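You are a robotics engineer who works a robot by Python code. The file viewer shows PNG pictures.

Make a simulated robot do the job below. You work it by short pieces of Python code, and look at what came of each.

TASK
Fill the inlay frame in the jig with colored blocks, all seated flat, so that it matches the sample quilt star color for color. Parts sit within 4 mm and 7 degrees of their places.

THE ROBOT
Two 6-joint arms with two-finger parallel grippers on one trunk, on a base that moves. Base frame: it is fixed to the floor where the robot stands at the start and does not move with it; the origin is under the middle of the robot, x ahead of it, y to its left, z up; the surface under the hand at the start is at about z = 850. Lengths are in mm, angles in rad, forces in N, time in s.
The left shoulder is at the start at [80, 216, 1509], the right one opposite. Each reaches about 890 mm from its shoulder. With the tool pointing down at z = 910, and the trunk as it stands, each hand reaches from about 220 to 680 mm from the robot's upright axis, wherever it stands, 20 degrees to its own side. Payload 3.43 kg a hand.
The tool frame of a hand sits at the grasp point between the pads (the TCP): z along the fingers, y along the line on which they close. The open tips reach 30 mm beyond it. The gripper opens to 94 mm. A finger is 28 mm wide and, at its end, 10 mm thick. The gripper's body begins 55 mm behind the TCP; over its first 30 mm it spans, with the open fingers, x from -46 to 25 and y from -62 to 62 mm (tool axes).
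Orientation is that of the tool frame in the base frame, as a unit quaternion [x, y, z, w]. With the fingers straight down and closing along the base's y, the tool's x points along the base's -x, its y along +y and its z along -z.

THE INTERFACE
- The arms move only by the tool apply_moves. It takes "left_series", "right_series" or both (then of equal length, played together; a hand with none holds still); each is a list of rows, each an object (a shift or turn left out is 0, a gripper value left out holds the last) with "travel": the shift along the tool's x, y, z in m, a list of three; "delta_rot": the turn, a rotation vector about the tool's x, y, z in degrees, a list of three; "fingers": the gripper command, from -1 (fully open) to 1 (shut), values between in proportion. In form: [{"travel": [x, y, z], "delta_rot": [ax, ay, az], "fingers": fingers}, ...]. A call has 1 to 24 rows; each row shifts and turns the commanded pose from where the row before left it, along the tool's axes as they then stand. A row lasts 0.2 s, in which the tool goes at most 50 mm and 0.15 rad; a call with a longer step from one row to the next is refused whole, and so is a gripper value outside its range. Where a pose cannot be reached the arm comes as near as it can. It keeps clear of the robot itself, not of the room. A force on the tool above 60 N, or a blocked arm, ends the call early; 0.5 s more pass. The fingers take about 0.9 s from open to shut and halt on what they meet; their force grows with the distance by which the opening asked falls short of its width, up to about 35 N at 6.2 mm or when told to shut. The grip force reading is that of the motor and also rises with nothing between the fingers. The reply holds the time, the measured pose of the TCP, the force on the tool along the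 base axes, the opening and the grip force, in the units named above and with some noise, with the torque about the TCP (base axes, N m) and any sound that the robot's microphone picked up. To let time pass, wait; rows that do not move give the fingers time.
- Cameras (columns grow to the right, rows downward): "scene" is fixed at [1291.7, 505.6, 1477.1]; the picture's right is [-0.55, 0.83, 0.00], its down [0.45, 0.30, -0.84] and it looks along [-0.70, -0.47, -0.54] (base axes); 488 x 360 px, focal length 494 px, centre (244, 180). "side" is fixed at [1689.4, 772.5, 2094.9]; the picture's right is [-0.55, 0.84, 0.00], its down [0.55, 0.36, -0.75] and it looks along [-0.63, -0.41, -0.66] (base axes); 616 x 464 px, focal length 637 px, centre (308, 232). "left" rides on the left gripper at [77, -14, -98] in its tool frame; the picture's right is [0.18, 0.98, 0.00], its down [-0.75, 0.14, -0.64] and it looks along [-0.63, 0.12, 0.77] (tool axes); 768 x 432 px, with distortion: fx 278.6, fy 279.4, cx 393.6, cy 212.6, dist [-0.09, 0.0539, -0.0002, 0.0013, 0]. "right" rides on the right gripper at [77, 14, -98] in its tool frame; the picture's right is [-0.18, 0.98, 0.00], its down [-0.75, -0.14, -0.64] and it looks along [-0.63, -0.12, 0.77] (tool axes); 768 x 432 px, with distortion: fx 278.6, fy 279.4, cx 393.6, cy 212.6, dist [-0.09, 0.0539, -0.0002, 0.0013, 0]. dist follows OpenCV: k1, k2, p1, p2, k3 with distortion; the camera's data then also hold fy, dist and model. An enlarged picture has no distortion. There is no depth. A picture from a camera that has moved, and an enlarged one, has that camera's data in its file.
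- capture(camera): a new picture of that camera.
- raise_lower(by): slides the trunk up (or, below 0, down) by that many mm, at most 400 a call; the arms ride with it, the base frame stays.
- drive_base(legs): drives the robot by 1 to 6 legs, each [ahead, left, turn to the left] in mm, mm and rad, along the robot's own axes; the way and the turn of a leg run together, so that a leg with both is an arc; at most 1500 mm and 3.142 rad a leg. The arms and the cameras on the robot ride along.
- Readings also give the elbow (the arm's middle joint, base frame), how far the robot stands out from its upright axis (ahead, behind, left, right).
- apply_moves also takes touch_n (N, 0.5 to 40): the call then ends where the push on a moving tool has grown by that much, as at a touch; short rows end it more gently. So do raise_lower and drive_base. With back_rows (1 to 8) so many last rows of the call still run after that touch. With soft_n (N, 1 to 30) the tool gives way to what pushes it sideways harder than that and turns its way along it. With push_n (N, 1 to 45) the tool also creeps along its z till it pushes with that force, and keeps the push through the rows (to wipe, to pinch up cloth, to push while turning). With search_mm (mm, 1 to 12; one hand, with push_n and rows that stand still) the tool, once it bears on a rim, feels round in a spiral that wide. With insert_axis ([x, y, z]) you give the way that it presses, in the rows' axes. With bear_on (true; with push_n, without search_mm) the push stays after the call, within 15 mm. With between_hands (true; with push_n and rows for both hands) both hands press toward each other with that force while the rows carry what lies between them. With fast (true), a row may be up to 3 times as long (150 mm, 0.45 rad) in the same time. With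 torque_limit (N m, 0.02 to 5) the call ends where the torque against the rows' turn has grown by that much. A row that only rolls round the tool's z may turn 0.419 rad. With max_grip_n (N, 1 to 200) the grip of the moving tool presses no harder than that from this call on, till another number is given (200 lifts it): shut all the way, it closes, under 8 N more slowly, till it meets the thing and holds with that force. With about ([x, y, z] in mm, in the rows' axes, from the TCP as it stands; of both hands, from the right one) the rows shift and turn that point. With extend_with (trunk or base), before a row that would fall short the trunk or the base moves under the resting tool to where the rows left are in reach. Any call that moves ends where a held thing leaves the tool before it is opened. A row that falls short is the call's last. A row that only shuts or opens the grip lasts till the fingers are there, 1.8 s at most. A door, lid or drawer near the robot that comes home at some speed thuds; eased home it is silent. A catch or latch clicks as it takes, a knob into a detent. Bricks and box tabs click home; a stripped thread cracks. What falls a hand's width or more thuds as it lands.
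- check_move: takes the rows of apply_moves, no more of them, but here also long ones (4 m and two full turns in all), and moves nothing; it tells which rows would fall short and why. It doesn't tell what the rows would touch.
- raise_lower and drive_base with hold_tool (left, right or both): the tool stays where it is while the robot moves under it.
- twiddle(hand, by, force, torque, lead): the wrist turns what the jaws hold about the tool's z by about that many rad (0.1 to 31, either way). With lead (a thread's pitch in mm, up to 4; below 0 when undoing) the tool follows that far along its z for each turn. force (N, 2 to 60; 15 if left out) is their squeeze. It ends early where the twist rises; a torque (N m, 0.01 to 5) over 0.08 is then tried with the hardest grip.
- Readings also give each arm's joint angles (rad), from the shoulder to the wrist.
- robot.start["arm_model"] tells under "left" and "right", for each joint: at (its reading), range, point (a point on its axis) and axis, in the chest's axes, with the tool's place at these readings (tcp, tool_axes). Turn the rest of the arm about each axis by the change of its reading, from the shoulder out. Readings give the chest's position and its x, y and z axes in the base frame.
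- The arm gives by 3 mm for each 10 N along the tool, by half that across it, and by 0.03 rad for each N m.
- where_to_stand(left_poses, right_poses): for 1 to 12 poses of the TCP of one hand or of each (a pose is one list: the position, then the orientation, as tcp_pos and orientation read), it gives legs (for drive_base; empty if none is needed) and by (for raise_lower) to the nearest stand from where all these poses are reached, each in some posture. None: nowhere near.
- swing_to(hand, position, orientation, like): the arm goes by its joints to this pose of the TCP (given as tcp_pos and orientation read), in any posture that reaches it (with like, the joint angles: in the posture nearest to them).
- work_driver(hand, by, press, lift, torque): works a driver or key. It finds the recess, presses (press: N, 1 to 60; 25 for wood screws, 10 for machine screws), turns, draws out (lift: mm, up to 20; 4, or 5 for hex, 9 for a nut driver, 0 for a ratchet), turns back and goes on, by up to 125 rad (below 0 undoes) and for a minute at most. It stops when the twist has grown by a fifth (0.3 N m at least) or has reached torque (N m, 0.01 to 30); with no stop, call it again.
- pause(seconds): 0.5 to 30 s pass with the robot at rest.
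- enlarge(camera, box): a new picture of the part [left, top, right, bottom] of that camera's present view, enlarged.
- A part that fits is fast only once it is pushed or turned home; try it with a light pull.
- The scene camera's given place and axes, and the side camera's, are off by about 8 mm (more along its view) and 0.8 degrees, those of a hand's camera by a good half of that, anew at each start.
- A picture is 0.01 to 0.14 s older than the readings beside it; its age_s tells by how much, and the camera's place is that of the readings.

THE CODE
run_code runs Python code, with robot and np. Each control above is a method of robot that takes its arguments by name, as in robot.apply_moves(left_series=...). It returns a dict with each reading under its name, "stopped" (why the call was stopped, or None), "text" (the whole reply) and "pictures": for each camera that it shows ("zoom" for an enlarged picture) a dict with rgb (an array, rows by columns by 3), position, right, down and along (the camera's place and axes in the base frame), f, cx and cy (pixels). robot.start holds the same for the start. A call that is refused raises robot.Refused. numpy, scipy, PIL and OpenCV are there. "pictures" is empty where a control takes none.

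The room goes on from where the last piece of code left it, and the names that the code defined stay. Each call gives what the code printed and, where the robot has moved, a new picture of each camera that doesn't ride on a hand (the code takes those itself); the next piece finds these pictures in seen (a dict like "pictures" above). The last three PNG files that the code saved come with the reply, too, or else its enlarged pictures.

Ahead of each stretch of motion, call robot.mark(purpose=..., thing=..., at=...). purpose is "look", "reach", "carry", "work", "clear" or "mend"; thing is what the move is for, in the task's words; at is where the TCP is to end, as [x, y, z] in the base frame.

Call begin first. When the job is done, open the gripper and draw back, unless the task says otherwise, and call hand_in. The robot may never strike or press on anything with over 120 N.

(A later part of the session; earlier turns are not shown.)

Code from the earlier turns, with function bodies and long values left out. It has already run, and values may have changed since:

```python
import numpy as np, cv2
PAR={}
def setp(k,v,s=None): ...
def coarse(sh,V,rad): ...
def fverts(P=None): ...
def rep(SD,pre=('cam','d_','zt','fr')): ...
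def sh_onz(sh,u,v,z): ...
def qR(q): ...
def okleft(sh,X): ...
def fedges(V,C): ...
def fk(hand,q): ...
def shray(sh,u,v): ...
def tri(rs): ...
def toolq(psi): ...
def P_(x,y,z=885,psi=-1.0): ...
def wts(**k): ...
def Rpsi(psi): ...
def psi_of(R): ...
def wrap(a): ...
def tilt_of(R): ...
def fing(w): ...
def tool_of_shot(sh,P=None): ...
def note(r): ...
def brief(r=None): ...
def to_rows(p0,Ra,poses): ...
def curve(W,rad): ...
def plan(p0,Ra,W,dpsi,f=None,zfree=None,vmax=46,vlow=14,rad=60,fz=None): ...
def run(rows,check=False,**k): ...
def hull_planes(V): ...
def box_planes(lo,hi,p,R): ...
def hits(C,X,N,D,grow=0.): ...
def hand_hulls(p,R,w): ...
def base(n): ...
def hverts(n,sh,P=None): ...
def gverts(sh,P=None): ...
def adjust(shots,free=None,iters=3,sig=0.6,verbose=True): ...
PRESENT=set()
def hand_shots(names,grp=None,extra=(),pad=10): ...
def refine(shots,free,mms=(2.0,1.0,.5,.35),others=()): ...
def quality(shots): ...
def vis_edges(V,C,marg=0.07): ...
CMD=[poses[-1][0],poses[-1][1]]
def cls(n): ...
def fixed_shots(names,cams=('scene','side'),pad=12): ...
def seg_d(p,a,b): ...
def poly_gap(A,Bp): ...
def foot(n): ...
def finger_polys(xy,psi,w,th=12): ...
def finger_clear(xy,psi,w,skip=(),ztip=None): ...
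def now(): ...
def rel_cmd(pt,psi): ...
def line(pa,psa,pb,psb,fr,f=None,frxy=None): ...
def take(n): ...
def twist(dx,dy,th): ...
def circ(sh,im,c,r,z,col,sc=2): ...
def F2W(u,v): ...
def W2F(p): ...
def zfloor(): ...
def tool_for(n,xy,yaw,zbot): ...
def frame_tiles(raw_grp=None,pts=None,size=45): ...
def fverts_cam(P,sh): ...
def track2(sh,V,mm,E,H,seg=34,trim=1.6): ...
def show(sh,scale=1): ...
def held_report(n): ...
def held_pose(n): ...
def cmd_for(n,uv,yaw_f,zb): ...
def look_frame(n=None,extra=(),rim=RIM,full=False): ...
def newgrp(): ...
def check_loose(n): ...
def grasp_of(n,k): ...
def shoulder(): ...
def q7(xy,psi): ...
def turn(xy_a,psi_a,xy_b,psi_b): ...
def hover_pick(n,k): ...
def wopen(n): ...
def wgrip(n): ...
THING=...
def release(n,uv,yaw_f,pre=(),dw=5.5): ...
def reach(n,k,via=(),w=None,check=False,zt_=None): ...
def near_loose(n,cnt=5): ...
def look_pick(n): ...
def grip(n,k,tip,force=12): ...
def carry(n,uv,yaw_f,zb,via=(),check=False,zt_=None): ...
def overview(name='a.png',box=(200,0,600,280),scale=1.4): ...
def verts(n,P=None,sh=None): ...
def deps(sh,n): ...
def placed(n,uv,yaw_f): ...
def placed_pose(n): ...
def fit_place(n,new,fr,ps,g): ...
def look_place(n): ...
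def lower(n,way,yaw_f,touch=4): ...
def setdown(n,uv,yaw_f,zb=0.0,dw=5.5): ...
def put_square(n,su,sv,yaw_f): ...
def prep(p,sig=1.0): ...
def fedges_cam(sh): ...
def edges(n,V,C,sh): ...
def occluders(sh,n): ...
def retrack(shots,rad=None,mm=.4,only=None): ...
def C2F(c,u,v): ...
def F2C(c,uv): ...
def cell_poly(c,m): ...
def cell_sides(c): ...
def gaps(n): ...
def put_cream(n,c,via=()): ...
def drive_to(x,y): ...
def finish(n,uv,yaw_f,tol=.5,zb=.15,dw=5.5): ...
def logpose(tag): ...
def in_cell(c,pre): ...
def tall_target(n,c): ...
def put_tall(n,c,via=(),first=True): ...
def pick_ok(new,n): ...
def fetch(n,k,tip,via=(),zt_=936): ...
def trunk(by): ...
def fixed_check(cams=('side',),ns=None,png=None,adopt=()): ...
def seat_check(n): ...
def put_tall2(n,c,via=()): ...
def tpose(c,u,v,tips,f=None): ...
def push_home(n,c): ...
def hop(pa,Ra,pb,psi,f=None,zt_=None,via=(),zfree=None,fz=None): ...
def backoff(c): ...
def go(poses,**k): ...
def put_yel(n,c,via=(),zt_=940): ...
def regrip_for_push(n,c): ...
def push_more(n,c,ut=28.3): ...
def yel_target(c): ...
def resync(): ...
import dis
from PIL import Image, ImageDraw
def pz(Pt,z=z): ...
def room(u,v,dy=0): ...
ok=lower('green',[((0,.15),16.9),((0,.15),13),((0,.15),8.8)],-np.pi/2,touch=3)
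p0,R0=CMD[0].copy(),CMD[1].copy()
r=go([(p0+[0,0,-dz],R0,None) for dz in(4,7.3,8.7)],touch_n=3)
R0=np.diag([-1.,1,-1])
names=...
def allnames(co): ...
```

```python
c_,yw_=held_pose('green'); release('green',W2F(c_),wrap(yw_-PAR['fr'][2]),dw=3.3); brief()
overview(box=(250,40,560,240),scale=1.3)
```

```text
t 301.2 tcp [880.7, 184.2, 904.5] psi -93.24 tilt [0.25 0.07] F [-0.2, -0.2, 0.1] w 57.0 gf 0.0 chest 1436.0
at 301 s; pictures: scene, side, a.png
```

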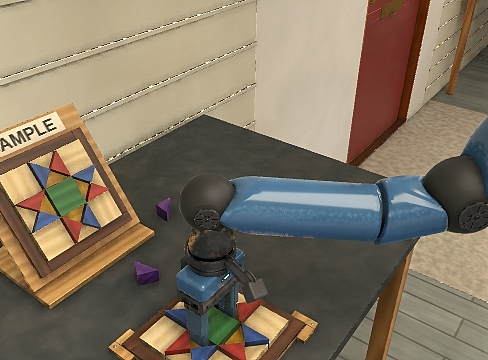

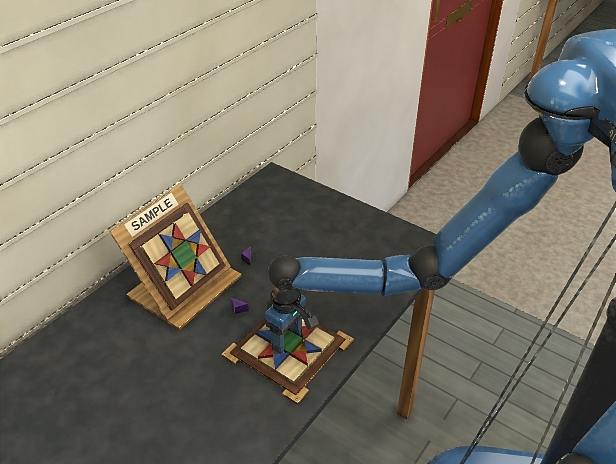

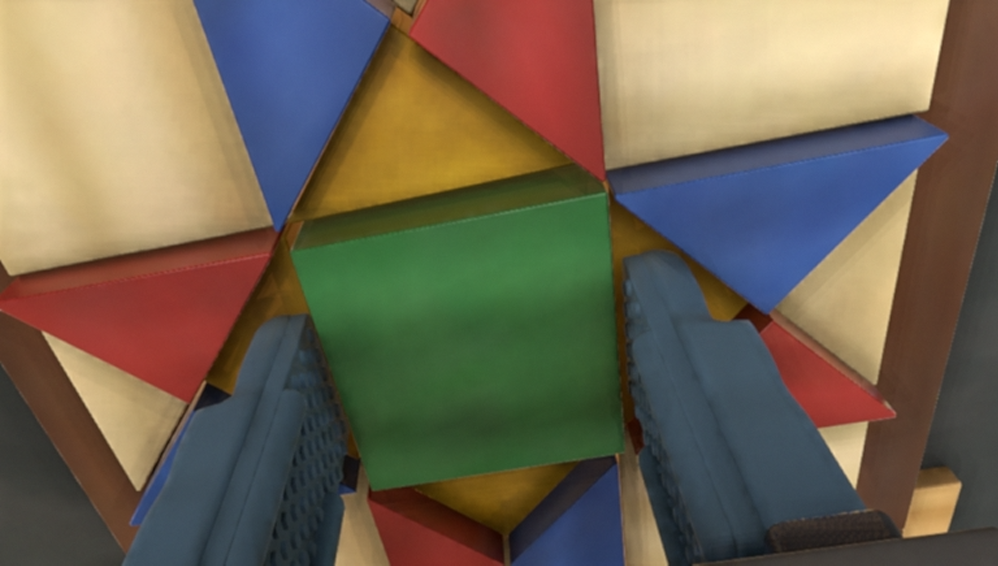

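```python
pa_,Ra_=CMD[0].copy(),CMD[1].copy()
end_=pa_+[-135,70,115]
offs=[(0,0,4),(0,0,11),(0,0,26),(-4,2,50),(-22,11,78),(-55,28,100),(-93,48,111),(-122,63,114.5),(-135,70,115)]
poses_=[(pa_+np.array(o,float),Ra_,(None if i<3 else -1.)) for i,o in enumerate(offs)]
chk=robot.check_move(right_series=to_rows(CMD[0],CMD[1],poses_))['text']; print(chk)
if chk=='every row is in reach':
    robot.mark(purpose='clear',thing=THING['green'],at=end_.tolist())
    go(poses_); brief(); fixed_check(png='b.png')
```

```text
right hand would fall short: row 6, 7, 8, 9 (row 6: joint 5 at its end (1 is at the shoulder); short by 5.0 mm and 0.0 rad; the last pose is in reach with the trunk moved by 50.0 mm; with extend_with the robot looks for a place from which the rows are in reach)
at 301 s; pictures: scene, side
```

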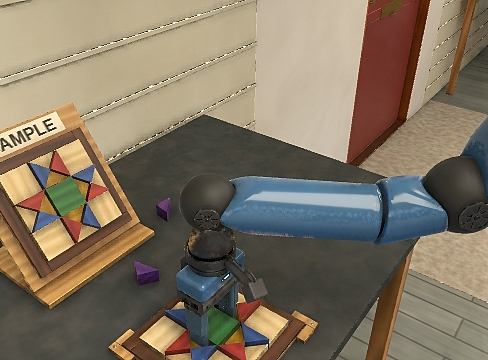

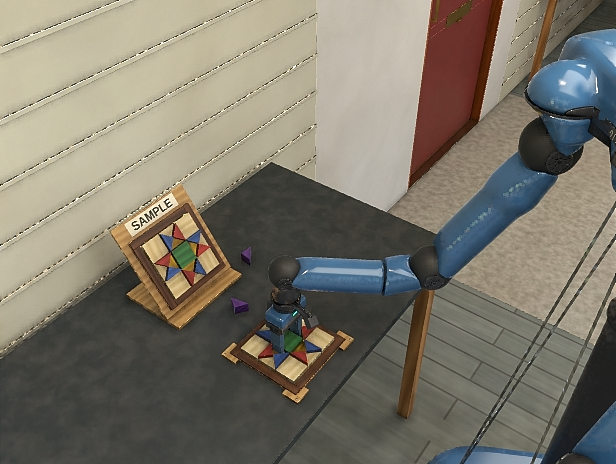

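```python
offs=[(0,0,4),(0,0,11),(0,0,26),(-5,2,47),(-28,13,65),(-68,32,73),(-110,52,75),(-148,70,75),(-170,80,75)]
end_=pa_+offs[-1]
poses_=[(pa_+np.array(o,float),Ra_,(None if i<3 else -1.)) for i,o in enumerate(offs)]
chk=robot.check_move(right_series=to_rows(CMD[0],CMD[1],poses_))['text']; print(chk)
if chk=='every row is in reach':
    robot.mark(purpose='clear',thing=THING['green'],at=end_.tolist())
    go(poses_); brief(); fixed_check(png='b.png')
```

```text
right hand would fall short: row 9 (row 9: joint 5 at its end (1 is at the shoulder); short by 24.0 mm and 0.0 rad; the last pose is in reach with the trunk moved by 50.0 mm; with extend_with the robot looks for a place from which the rows are in reach)
at 301 s; pictures: scene, side
```

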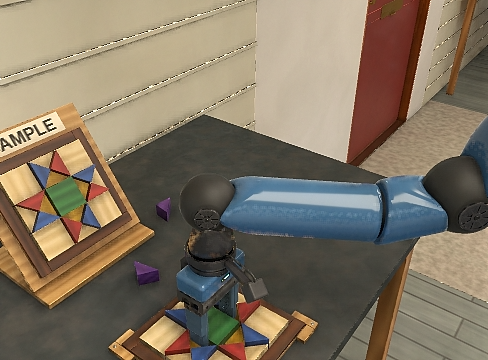

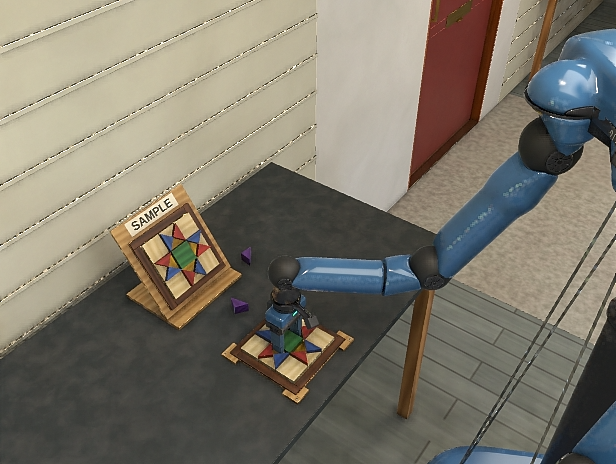

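```python
offs=[(0,0,4),(0,0,11),(0,0,26),(-5,1,47),(-30,7,64),(-74,18,71),(-120,30,72),(-162,40,72),(-185,45,72)]
end_=pa_+offs[-1]
poses_=[(pa_+np.array(o,float),Ra_,(None if i<3 else -1.)) for i,o in enumerate(offs)]
chk=robot.check_move(right_series=to_rows(CMD[0],CMD[1],poses_))['text']; print(chk)
if chk=='every row is in reach':
    robot.mark(purpose='clear',thing=THING['green'],at=end_.tolist())
    go(poses_); brief(); fixed_check(png='b.png')
```

```text
every row is in reach
t 303.5 tcp [693.5, 230.4, 976.0] psi -93.24 tilt [0.33 0.15] F [-0.1, -0.2, -0.7] w 93.8 gf 0.1 chest 1436.0
side frame [880.38 186.35] -3.51 [('blue1', ([-54.36, -26.48], 90.02)), ('blue2', ([-27.1, 56.08], 0.84)), ('blue3', ([54.29, 26.46], -89.52)), ('blue4', ([26.36, -54.24], 179.83)), ('cre1', ([-81.15, 1.15], 0.05)), ('cre2', ([0.98, 81.71], -89.92)), ('cre3', ([0.6, -81.25], 89.92)), ('cre4', ([81.46, -1.07], -179.86)), ('green', ([1.09, 0.22], -89.55)), ('red1', ([27.29, 54.23], -179.48)), ('red2', ([-27.06, -54.32], 0.49)), ('red3', ([55.65, -27.43], 90.05)), ('red4', ([-54.47, 27.58], -89.97)), ('sqB', ([-54.43, -53.72], -0.2)), ('sqC', ([54.72, 53.85], -90.0)), ('sqD', ([-54.19, 54.88], -89.77)), ('sqE', ([54.52, -54.42], -89.89)), ('yel1', ([-1.81, 28.5], 91.19)), ('yel2', ([29.14, -1.31], 0.28)), ('yel3', ([-0.12, -28.23], -90.01)), ('yel4', ([-28.55, 0.47], 179.97))]
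at 303 s; pictures: scene, side, b.png
```

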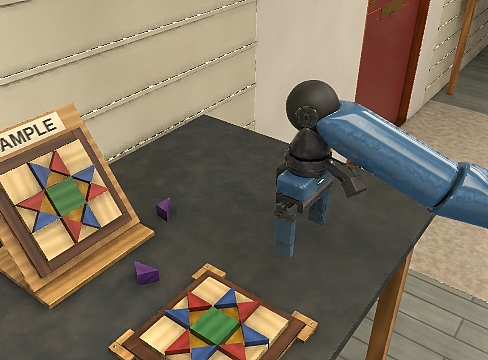

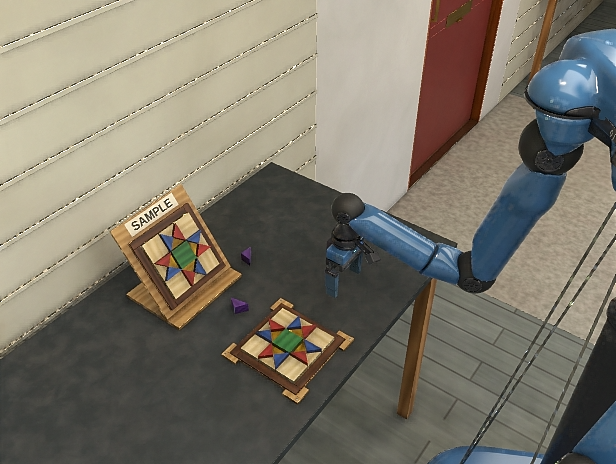

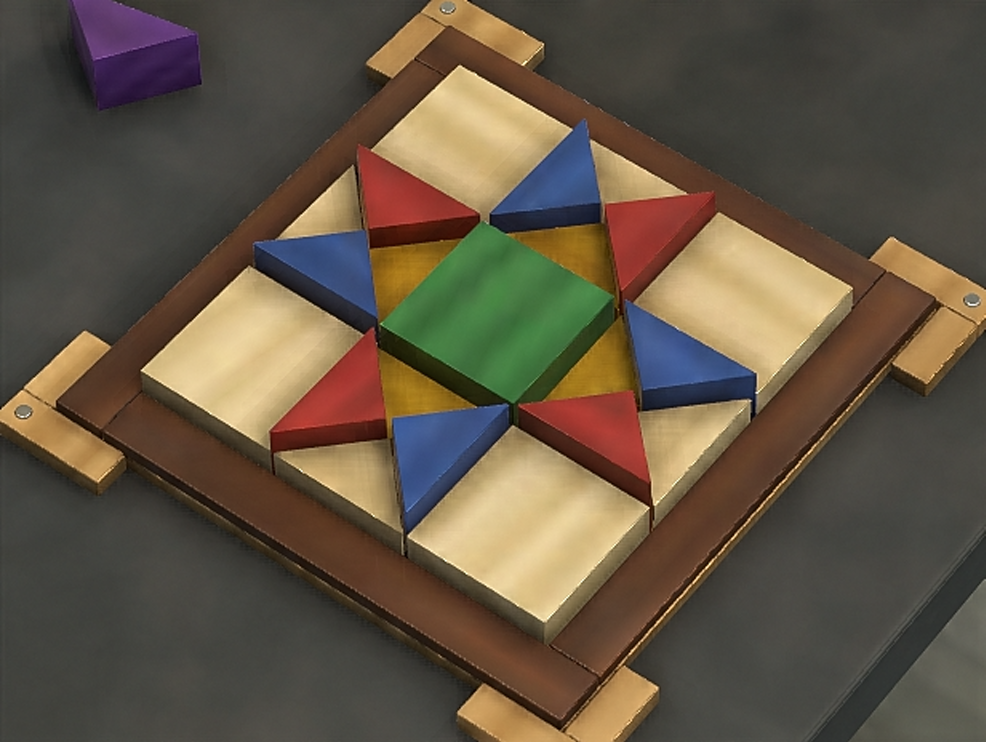

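```python
zs=robot.enlarge(camera='scene',box=[0,110,160,280])['pictures']['zoom']['rgb']
zf=robot.enlarge(camera='side',box=[218,288,360,408])['pictures']['zoom']['rgb']
zc=robot.enlarge(camera='scene',box=[120,255,320,360])['pictures']['zoom']['rgb']
H_=620
ims=[Image.fromarray(a).resize((int(a.shape[1]*H_/a.shape[0]),H_),Image.LANCZOS) for a in(zs,zf)]
o=Image.new('RGB',(sum(i.size[0] for i in ims),H_)); o.paste(ims[0],(0,0)); o.paste(ims[1],(ims[0].size[0],0)); o.save('a.png')
Image.fromarray(zc).resize((1100,int(zc.shape[0]*1100/zc.shape[1])),Image.LANCZOS).save('b.png')
g_=163/3
for m in sorted(PRESENT):
    if not m.endswith('@'): continue
    b_=PAR['b_'+m]; nom=np.round(b_[:2]/(g_/2))*(g_/2); ang=(np.degrees(b_[2])+45)%90-45
    print(m,(b_[:2]-nom).round(1),round(float(np.hypot(*(b_[:2]-nom))),1),'mm',round(ang,1),'deg')
print(sorted(PRESENT))
```

```text
blue1@ [-0.2  0.5] 0.5 mm 0.0 deg
blue2@ [0.  1.5] 1.5 mm 0.9 deg
blue3@ [-0.1 -0.9] 0.9 mm -0.2 deg
blue4@ [-1.2 -0.4] 1.3 mm -0.3 deg
cre1@ [0.3 1.1] 1.2 mm 0.0 deg
cre2@ [1.  0.1] 1.0 mm -0.0 deg
cre3@ [0.5 0.2] 0.6 mm -0.1 deg
cre4@ [-0.2 -0.9] 1.0 mm -0.1 deg
green@ [1.1 0.2] 1.1 mm 0.4 deg
red1@ [0.  0.1] 0.1 mm 0.5 deg
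red2@ [-0.1 -0.2] 0.2 mm 0.4 deg
red3@ [ 0.9 -0.4] 1.0 mm 0.1 deg
red4@ [0.  0.3] 0.3 mm -0.3 deg
sqB@ [-0.3  0.7] 0.8 mm -0.2 deg
sqC@ [ 0.4 -0.6] 0.7 mm -0.0 deg
sqD@ [0.1 0.5] 0.5 mm 0.2 deg
sqE@ [-0.1 -0.1] 0.1 mm -0.1 deg
yel1@ [-1.8  1.5] 2.3 mm 1.1 deg
yel2@ [ 1.8 -1.3] 2.2 mm 0.3 deg
yel3@ [-0.1 -1.1] 1.1 mm -0.0 deg
yel4@ [-1.4  0.5] 1.5 mm -0.0 deg
['blue1@', 'blue2@', 'blue3@', 'blue4@', 'cre1@', 'cre2@', 'cre3@', 'cre4@', 'green@', 'pur1', 'pur2', 'red1@', 'red2@', 'red3@', 'red4@', 'sqB@', 'sqC@', 'sqD@', 'sqE@', 'yel1@', 'yel2@', 'yel3@', 'yel4@']
at 303 s; pictures: a.png, b.png
```

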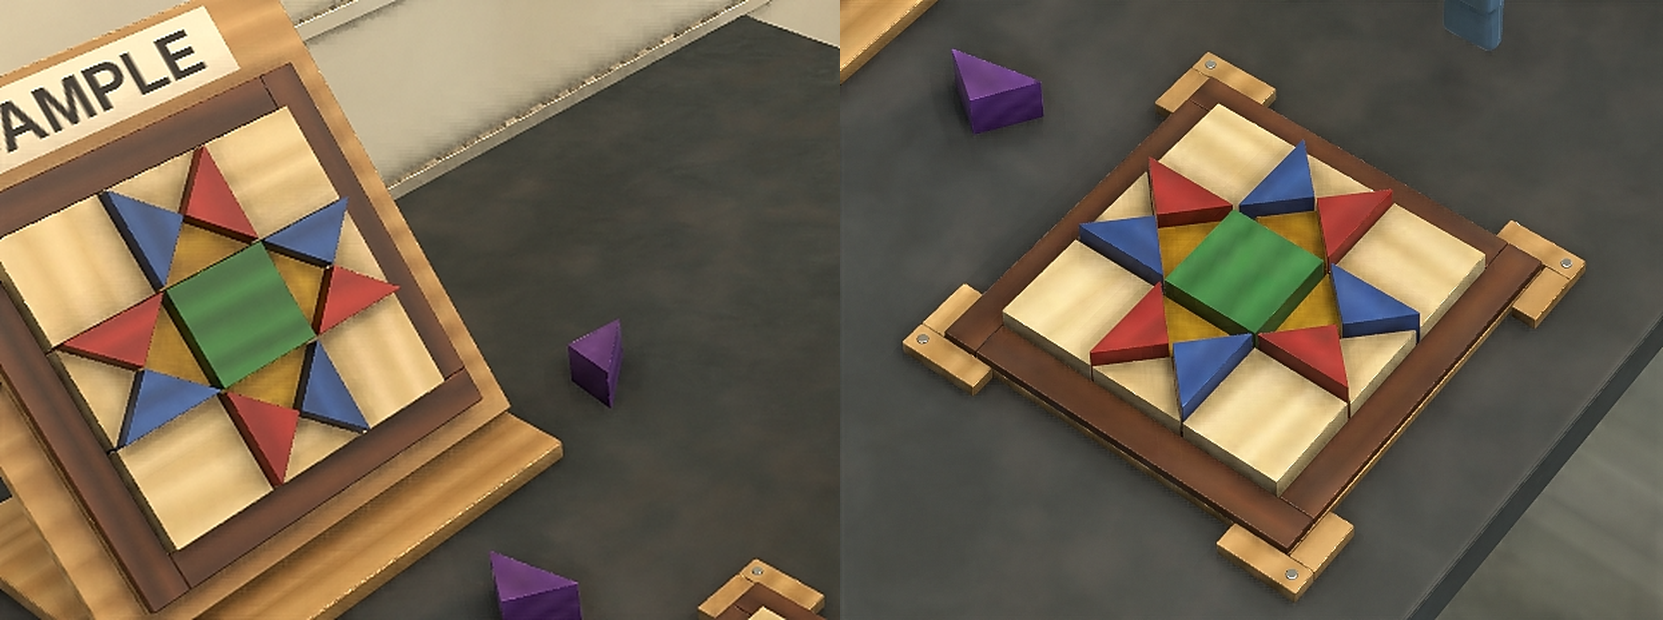

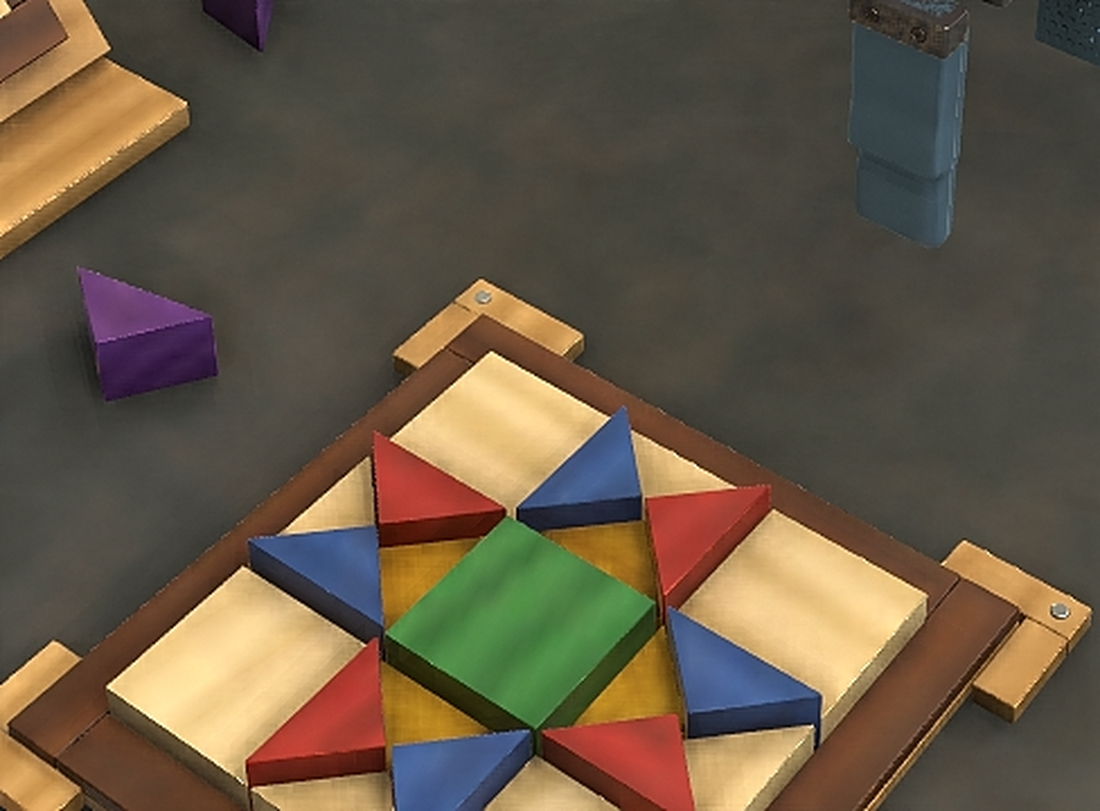

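Request:
hand_in()

```text
Handed in.
```

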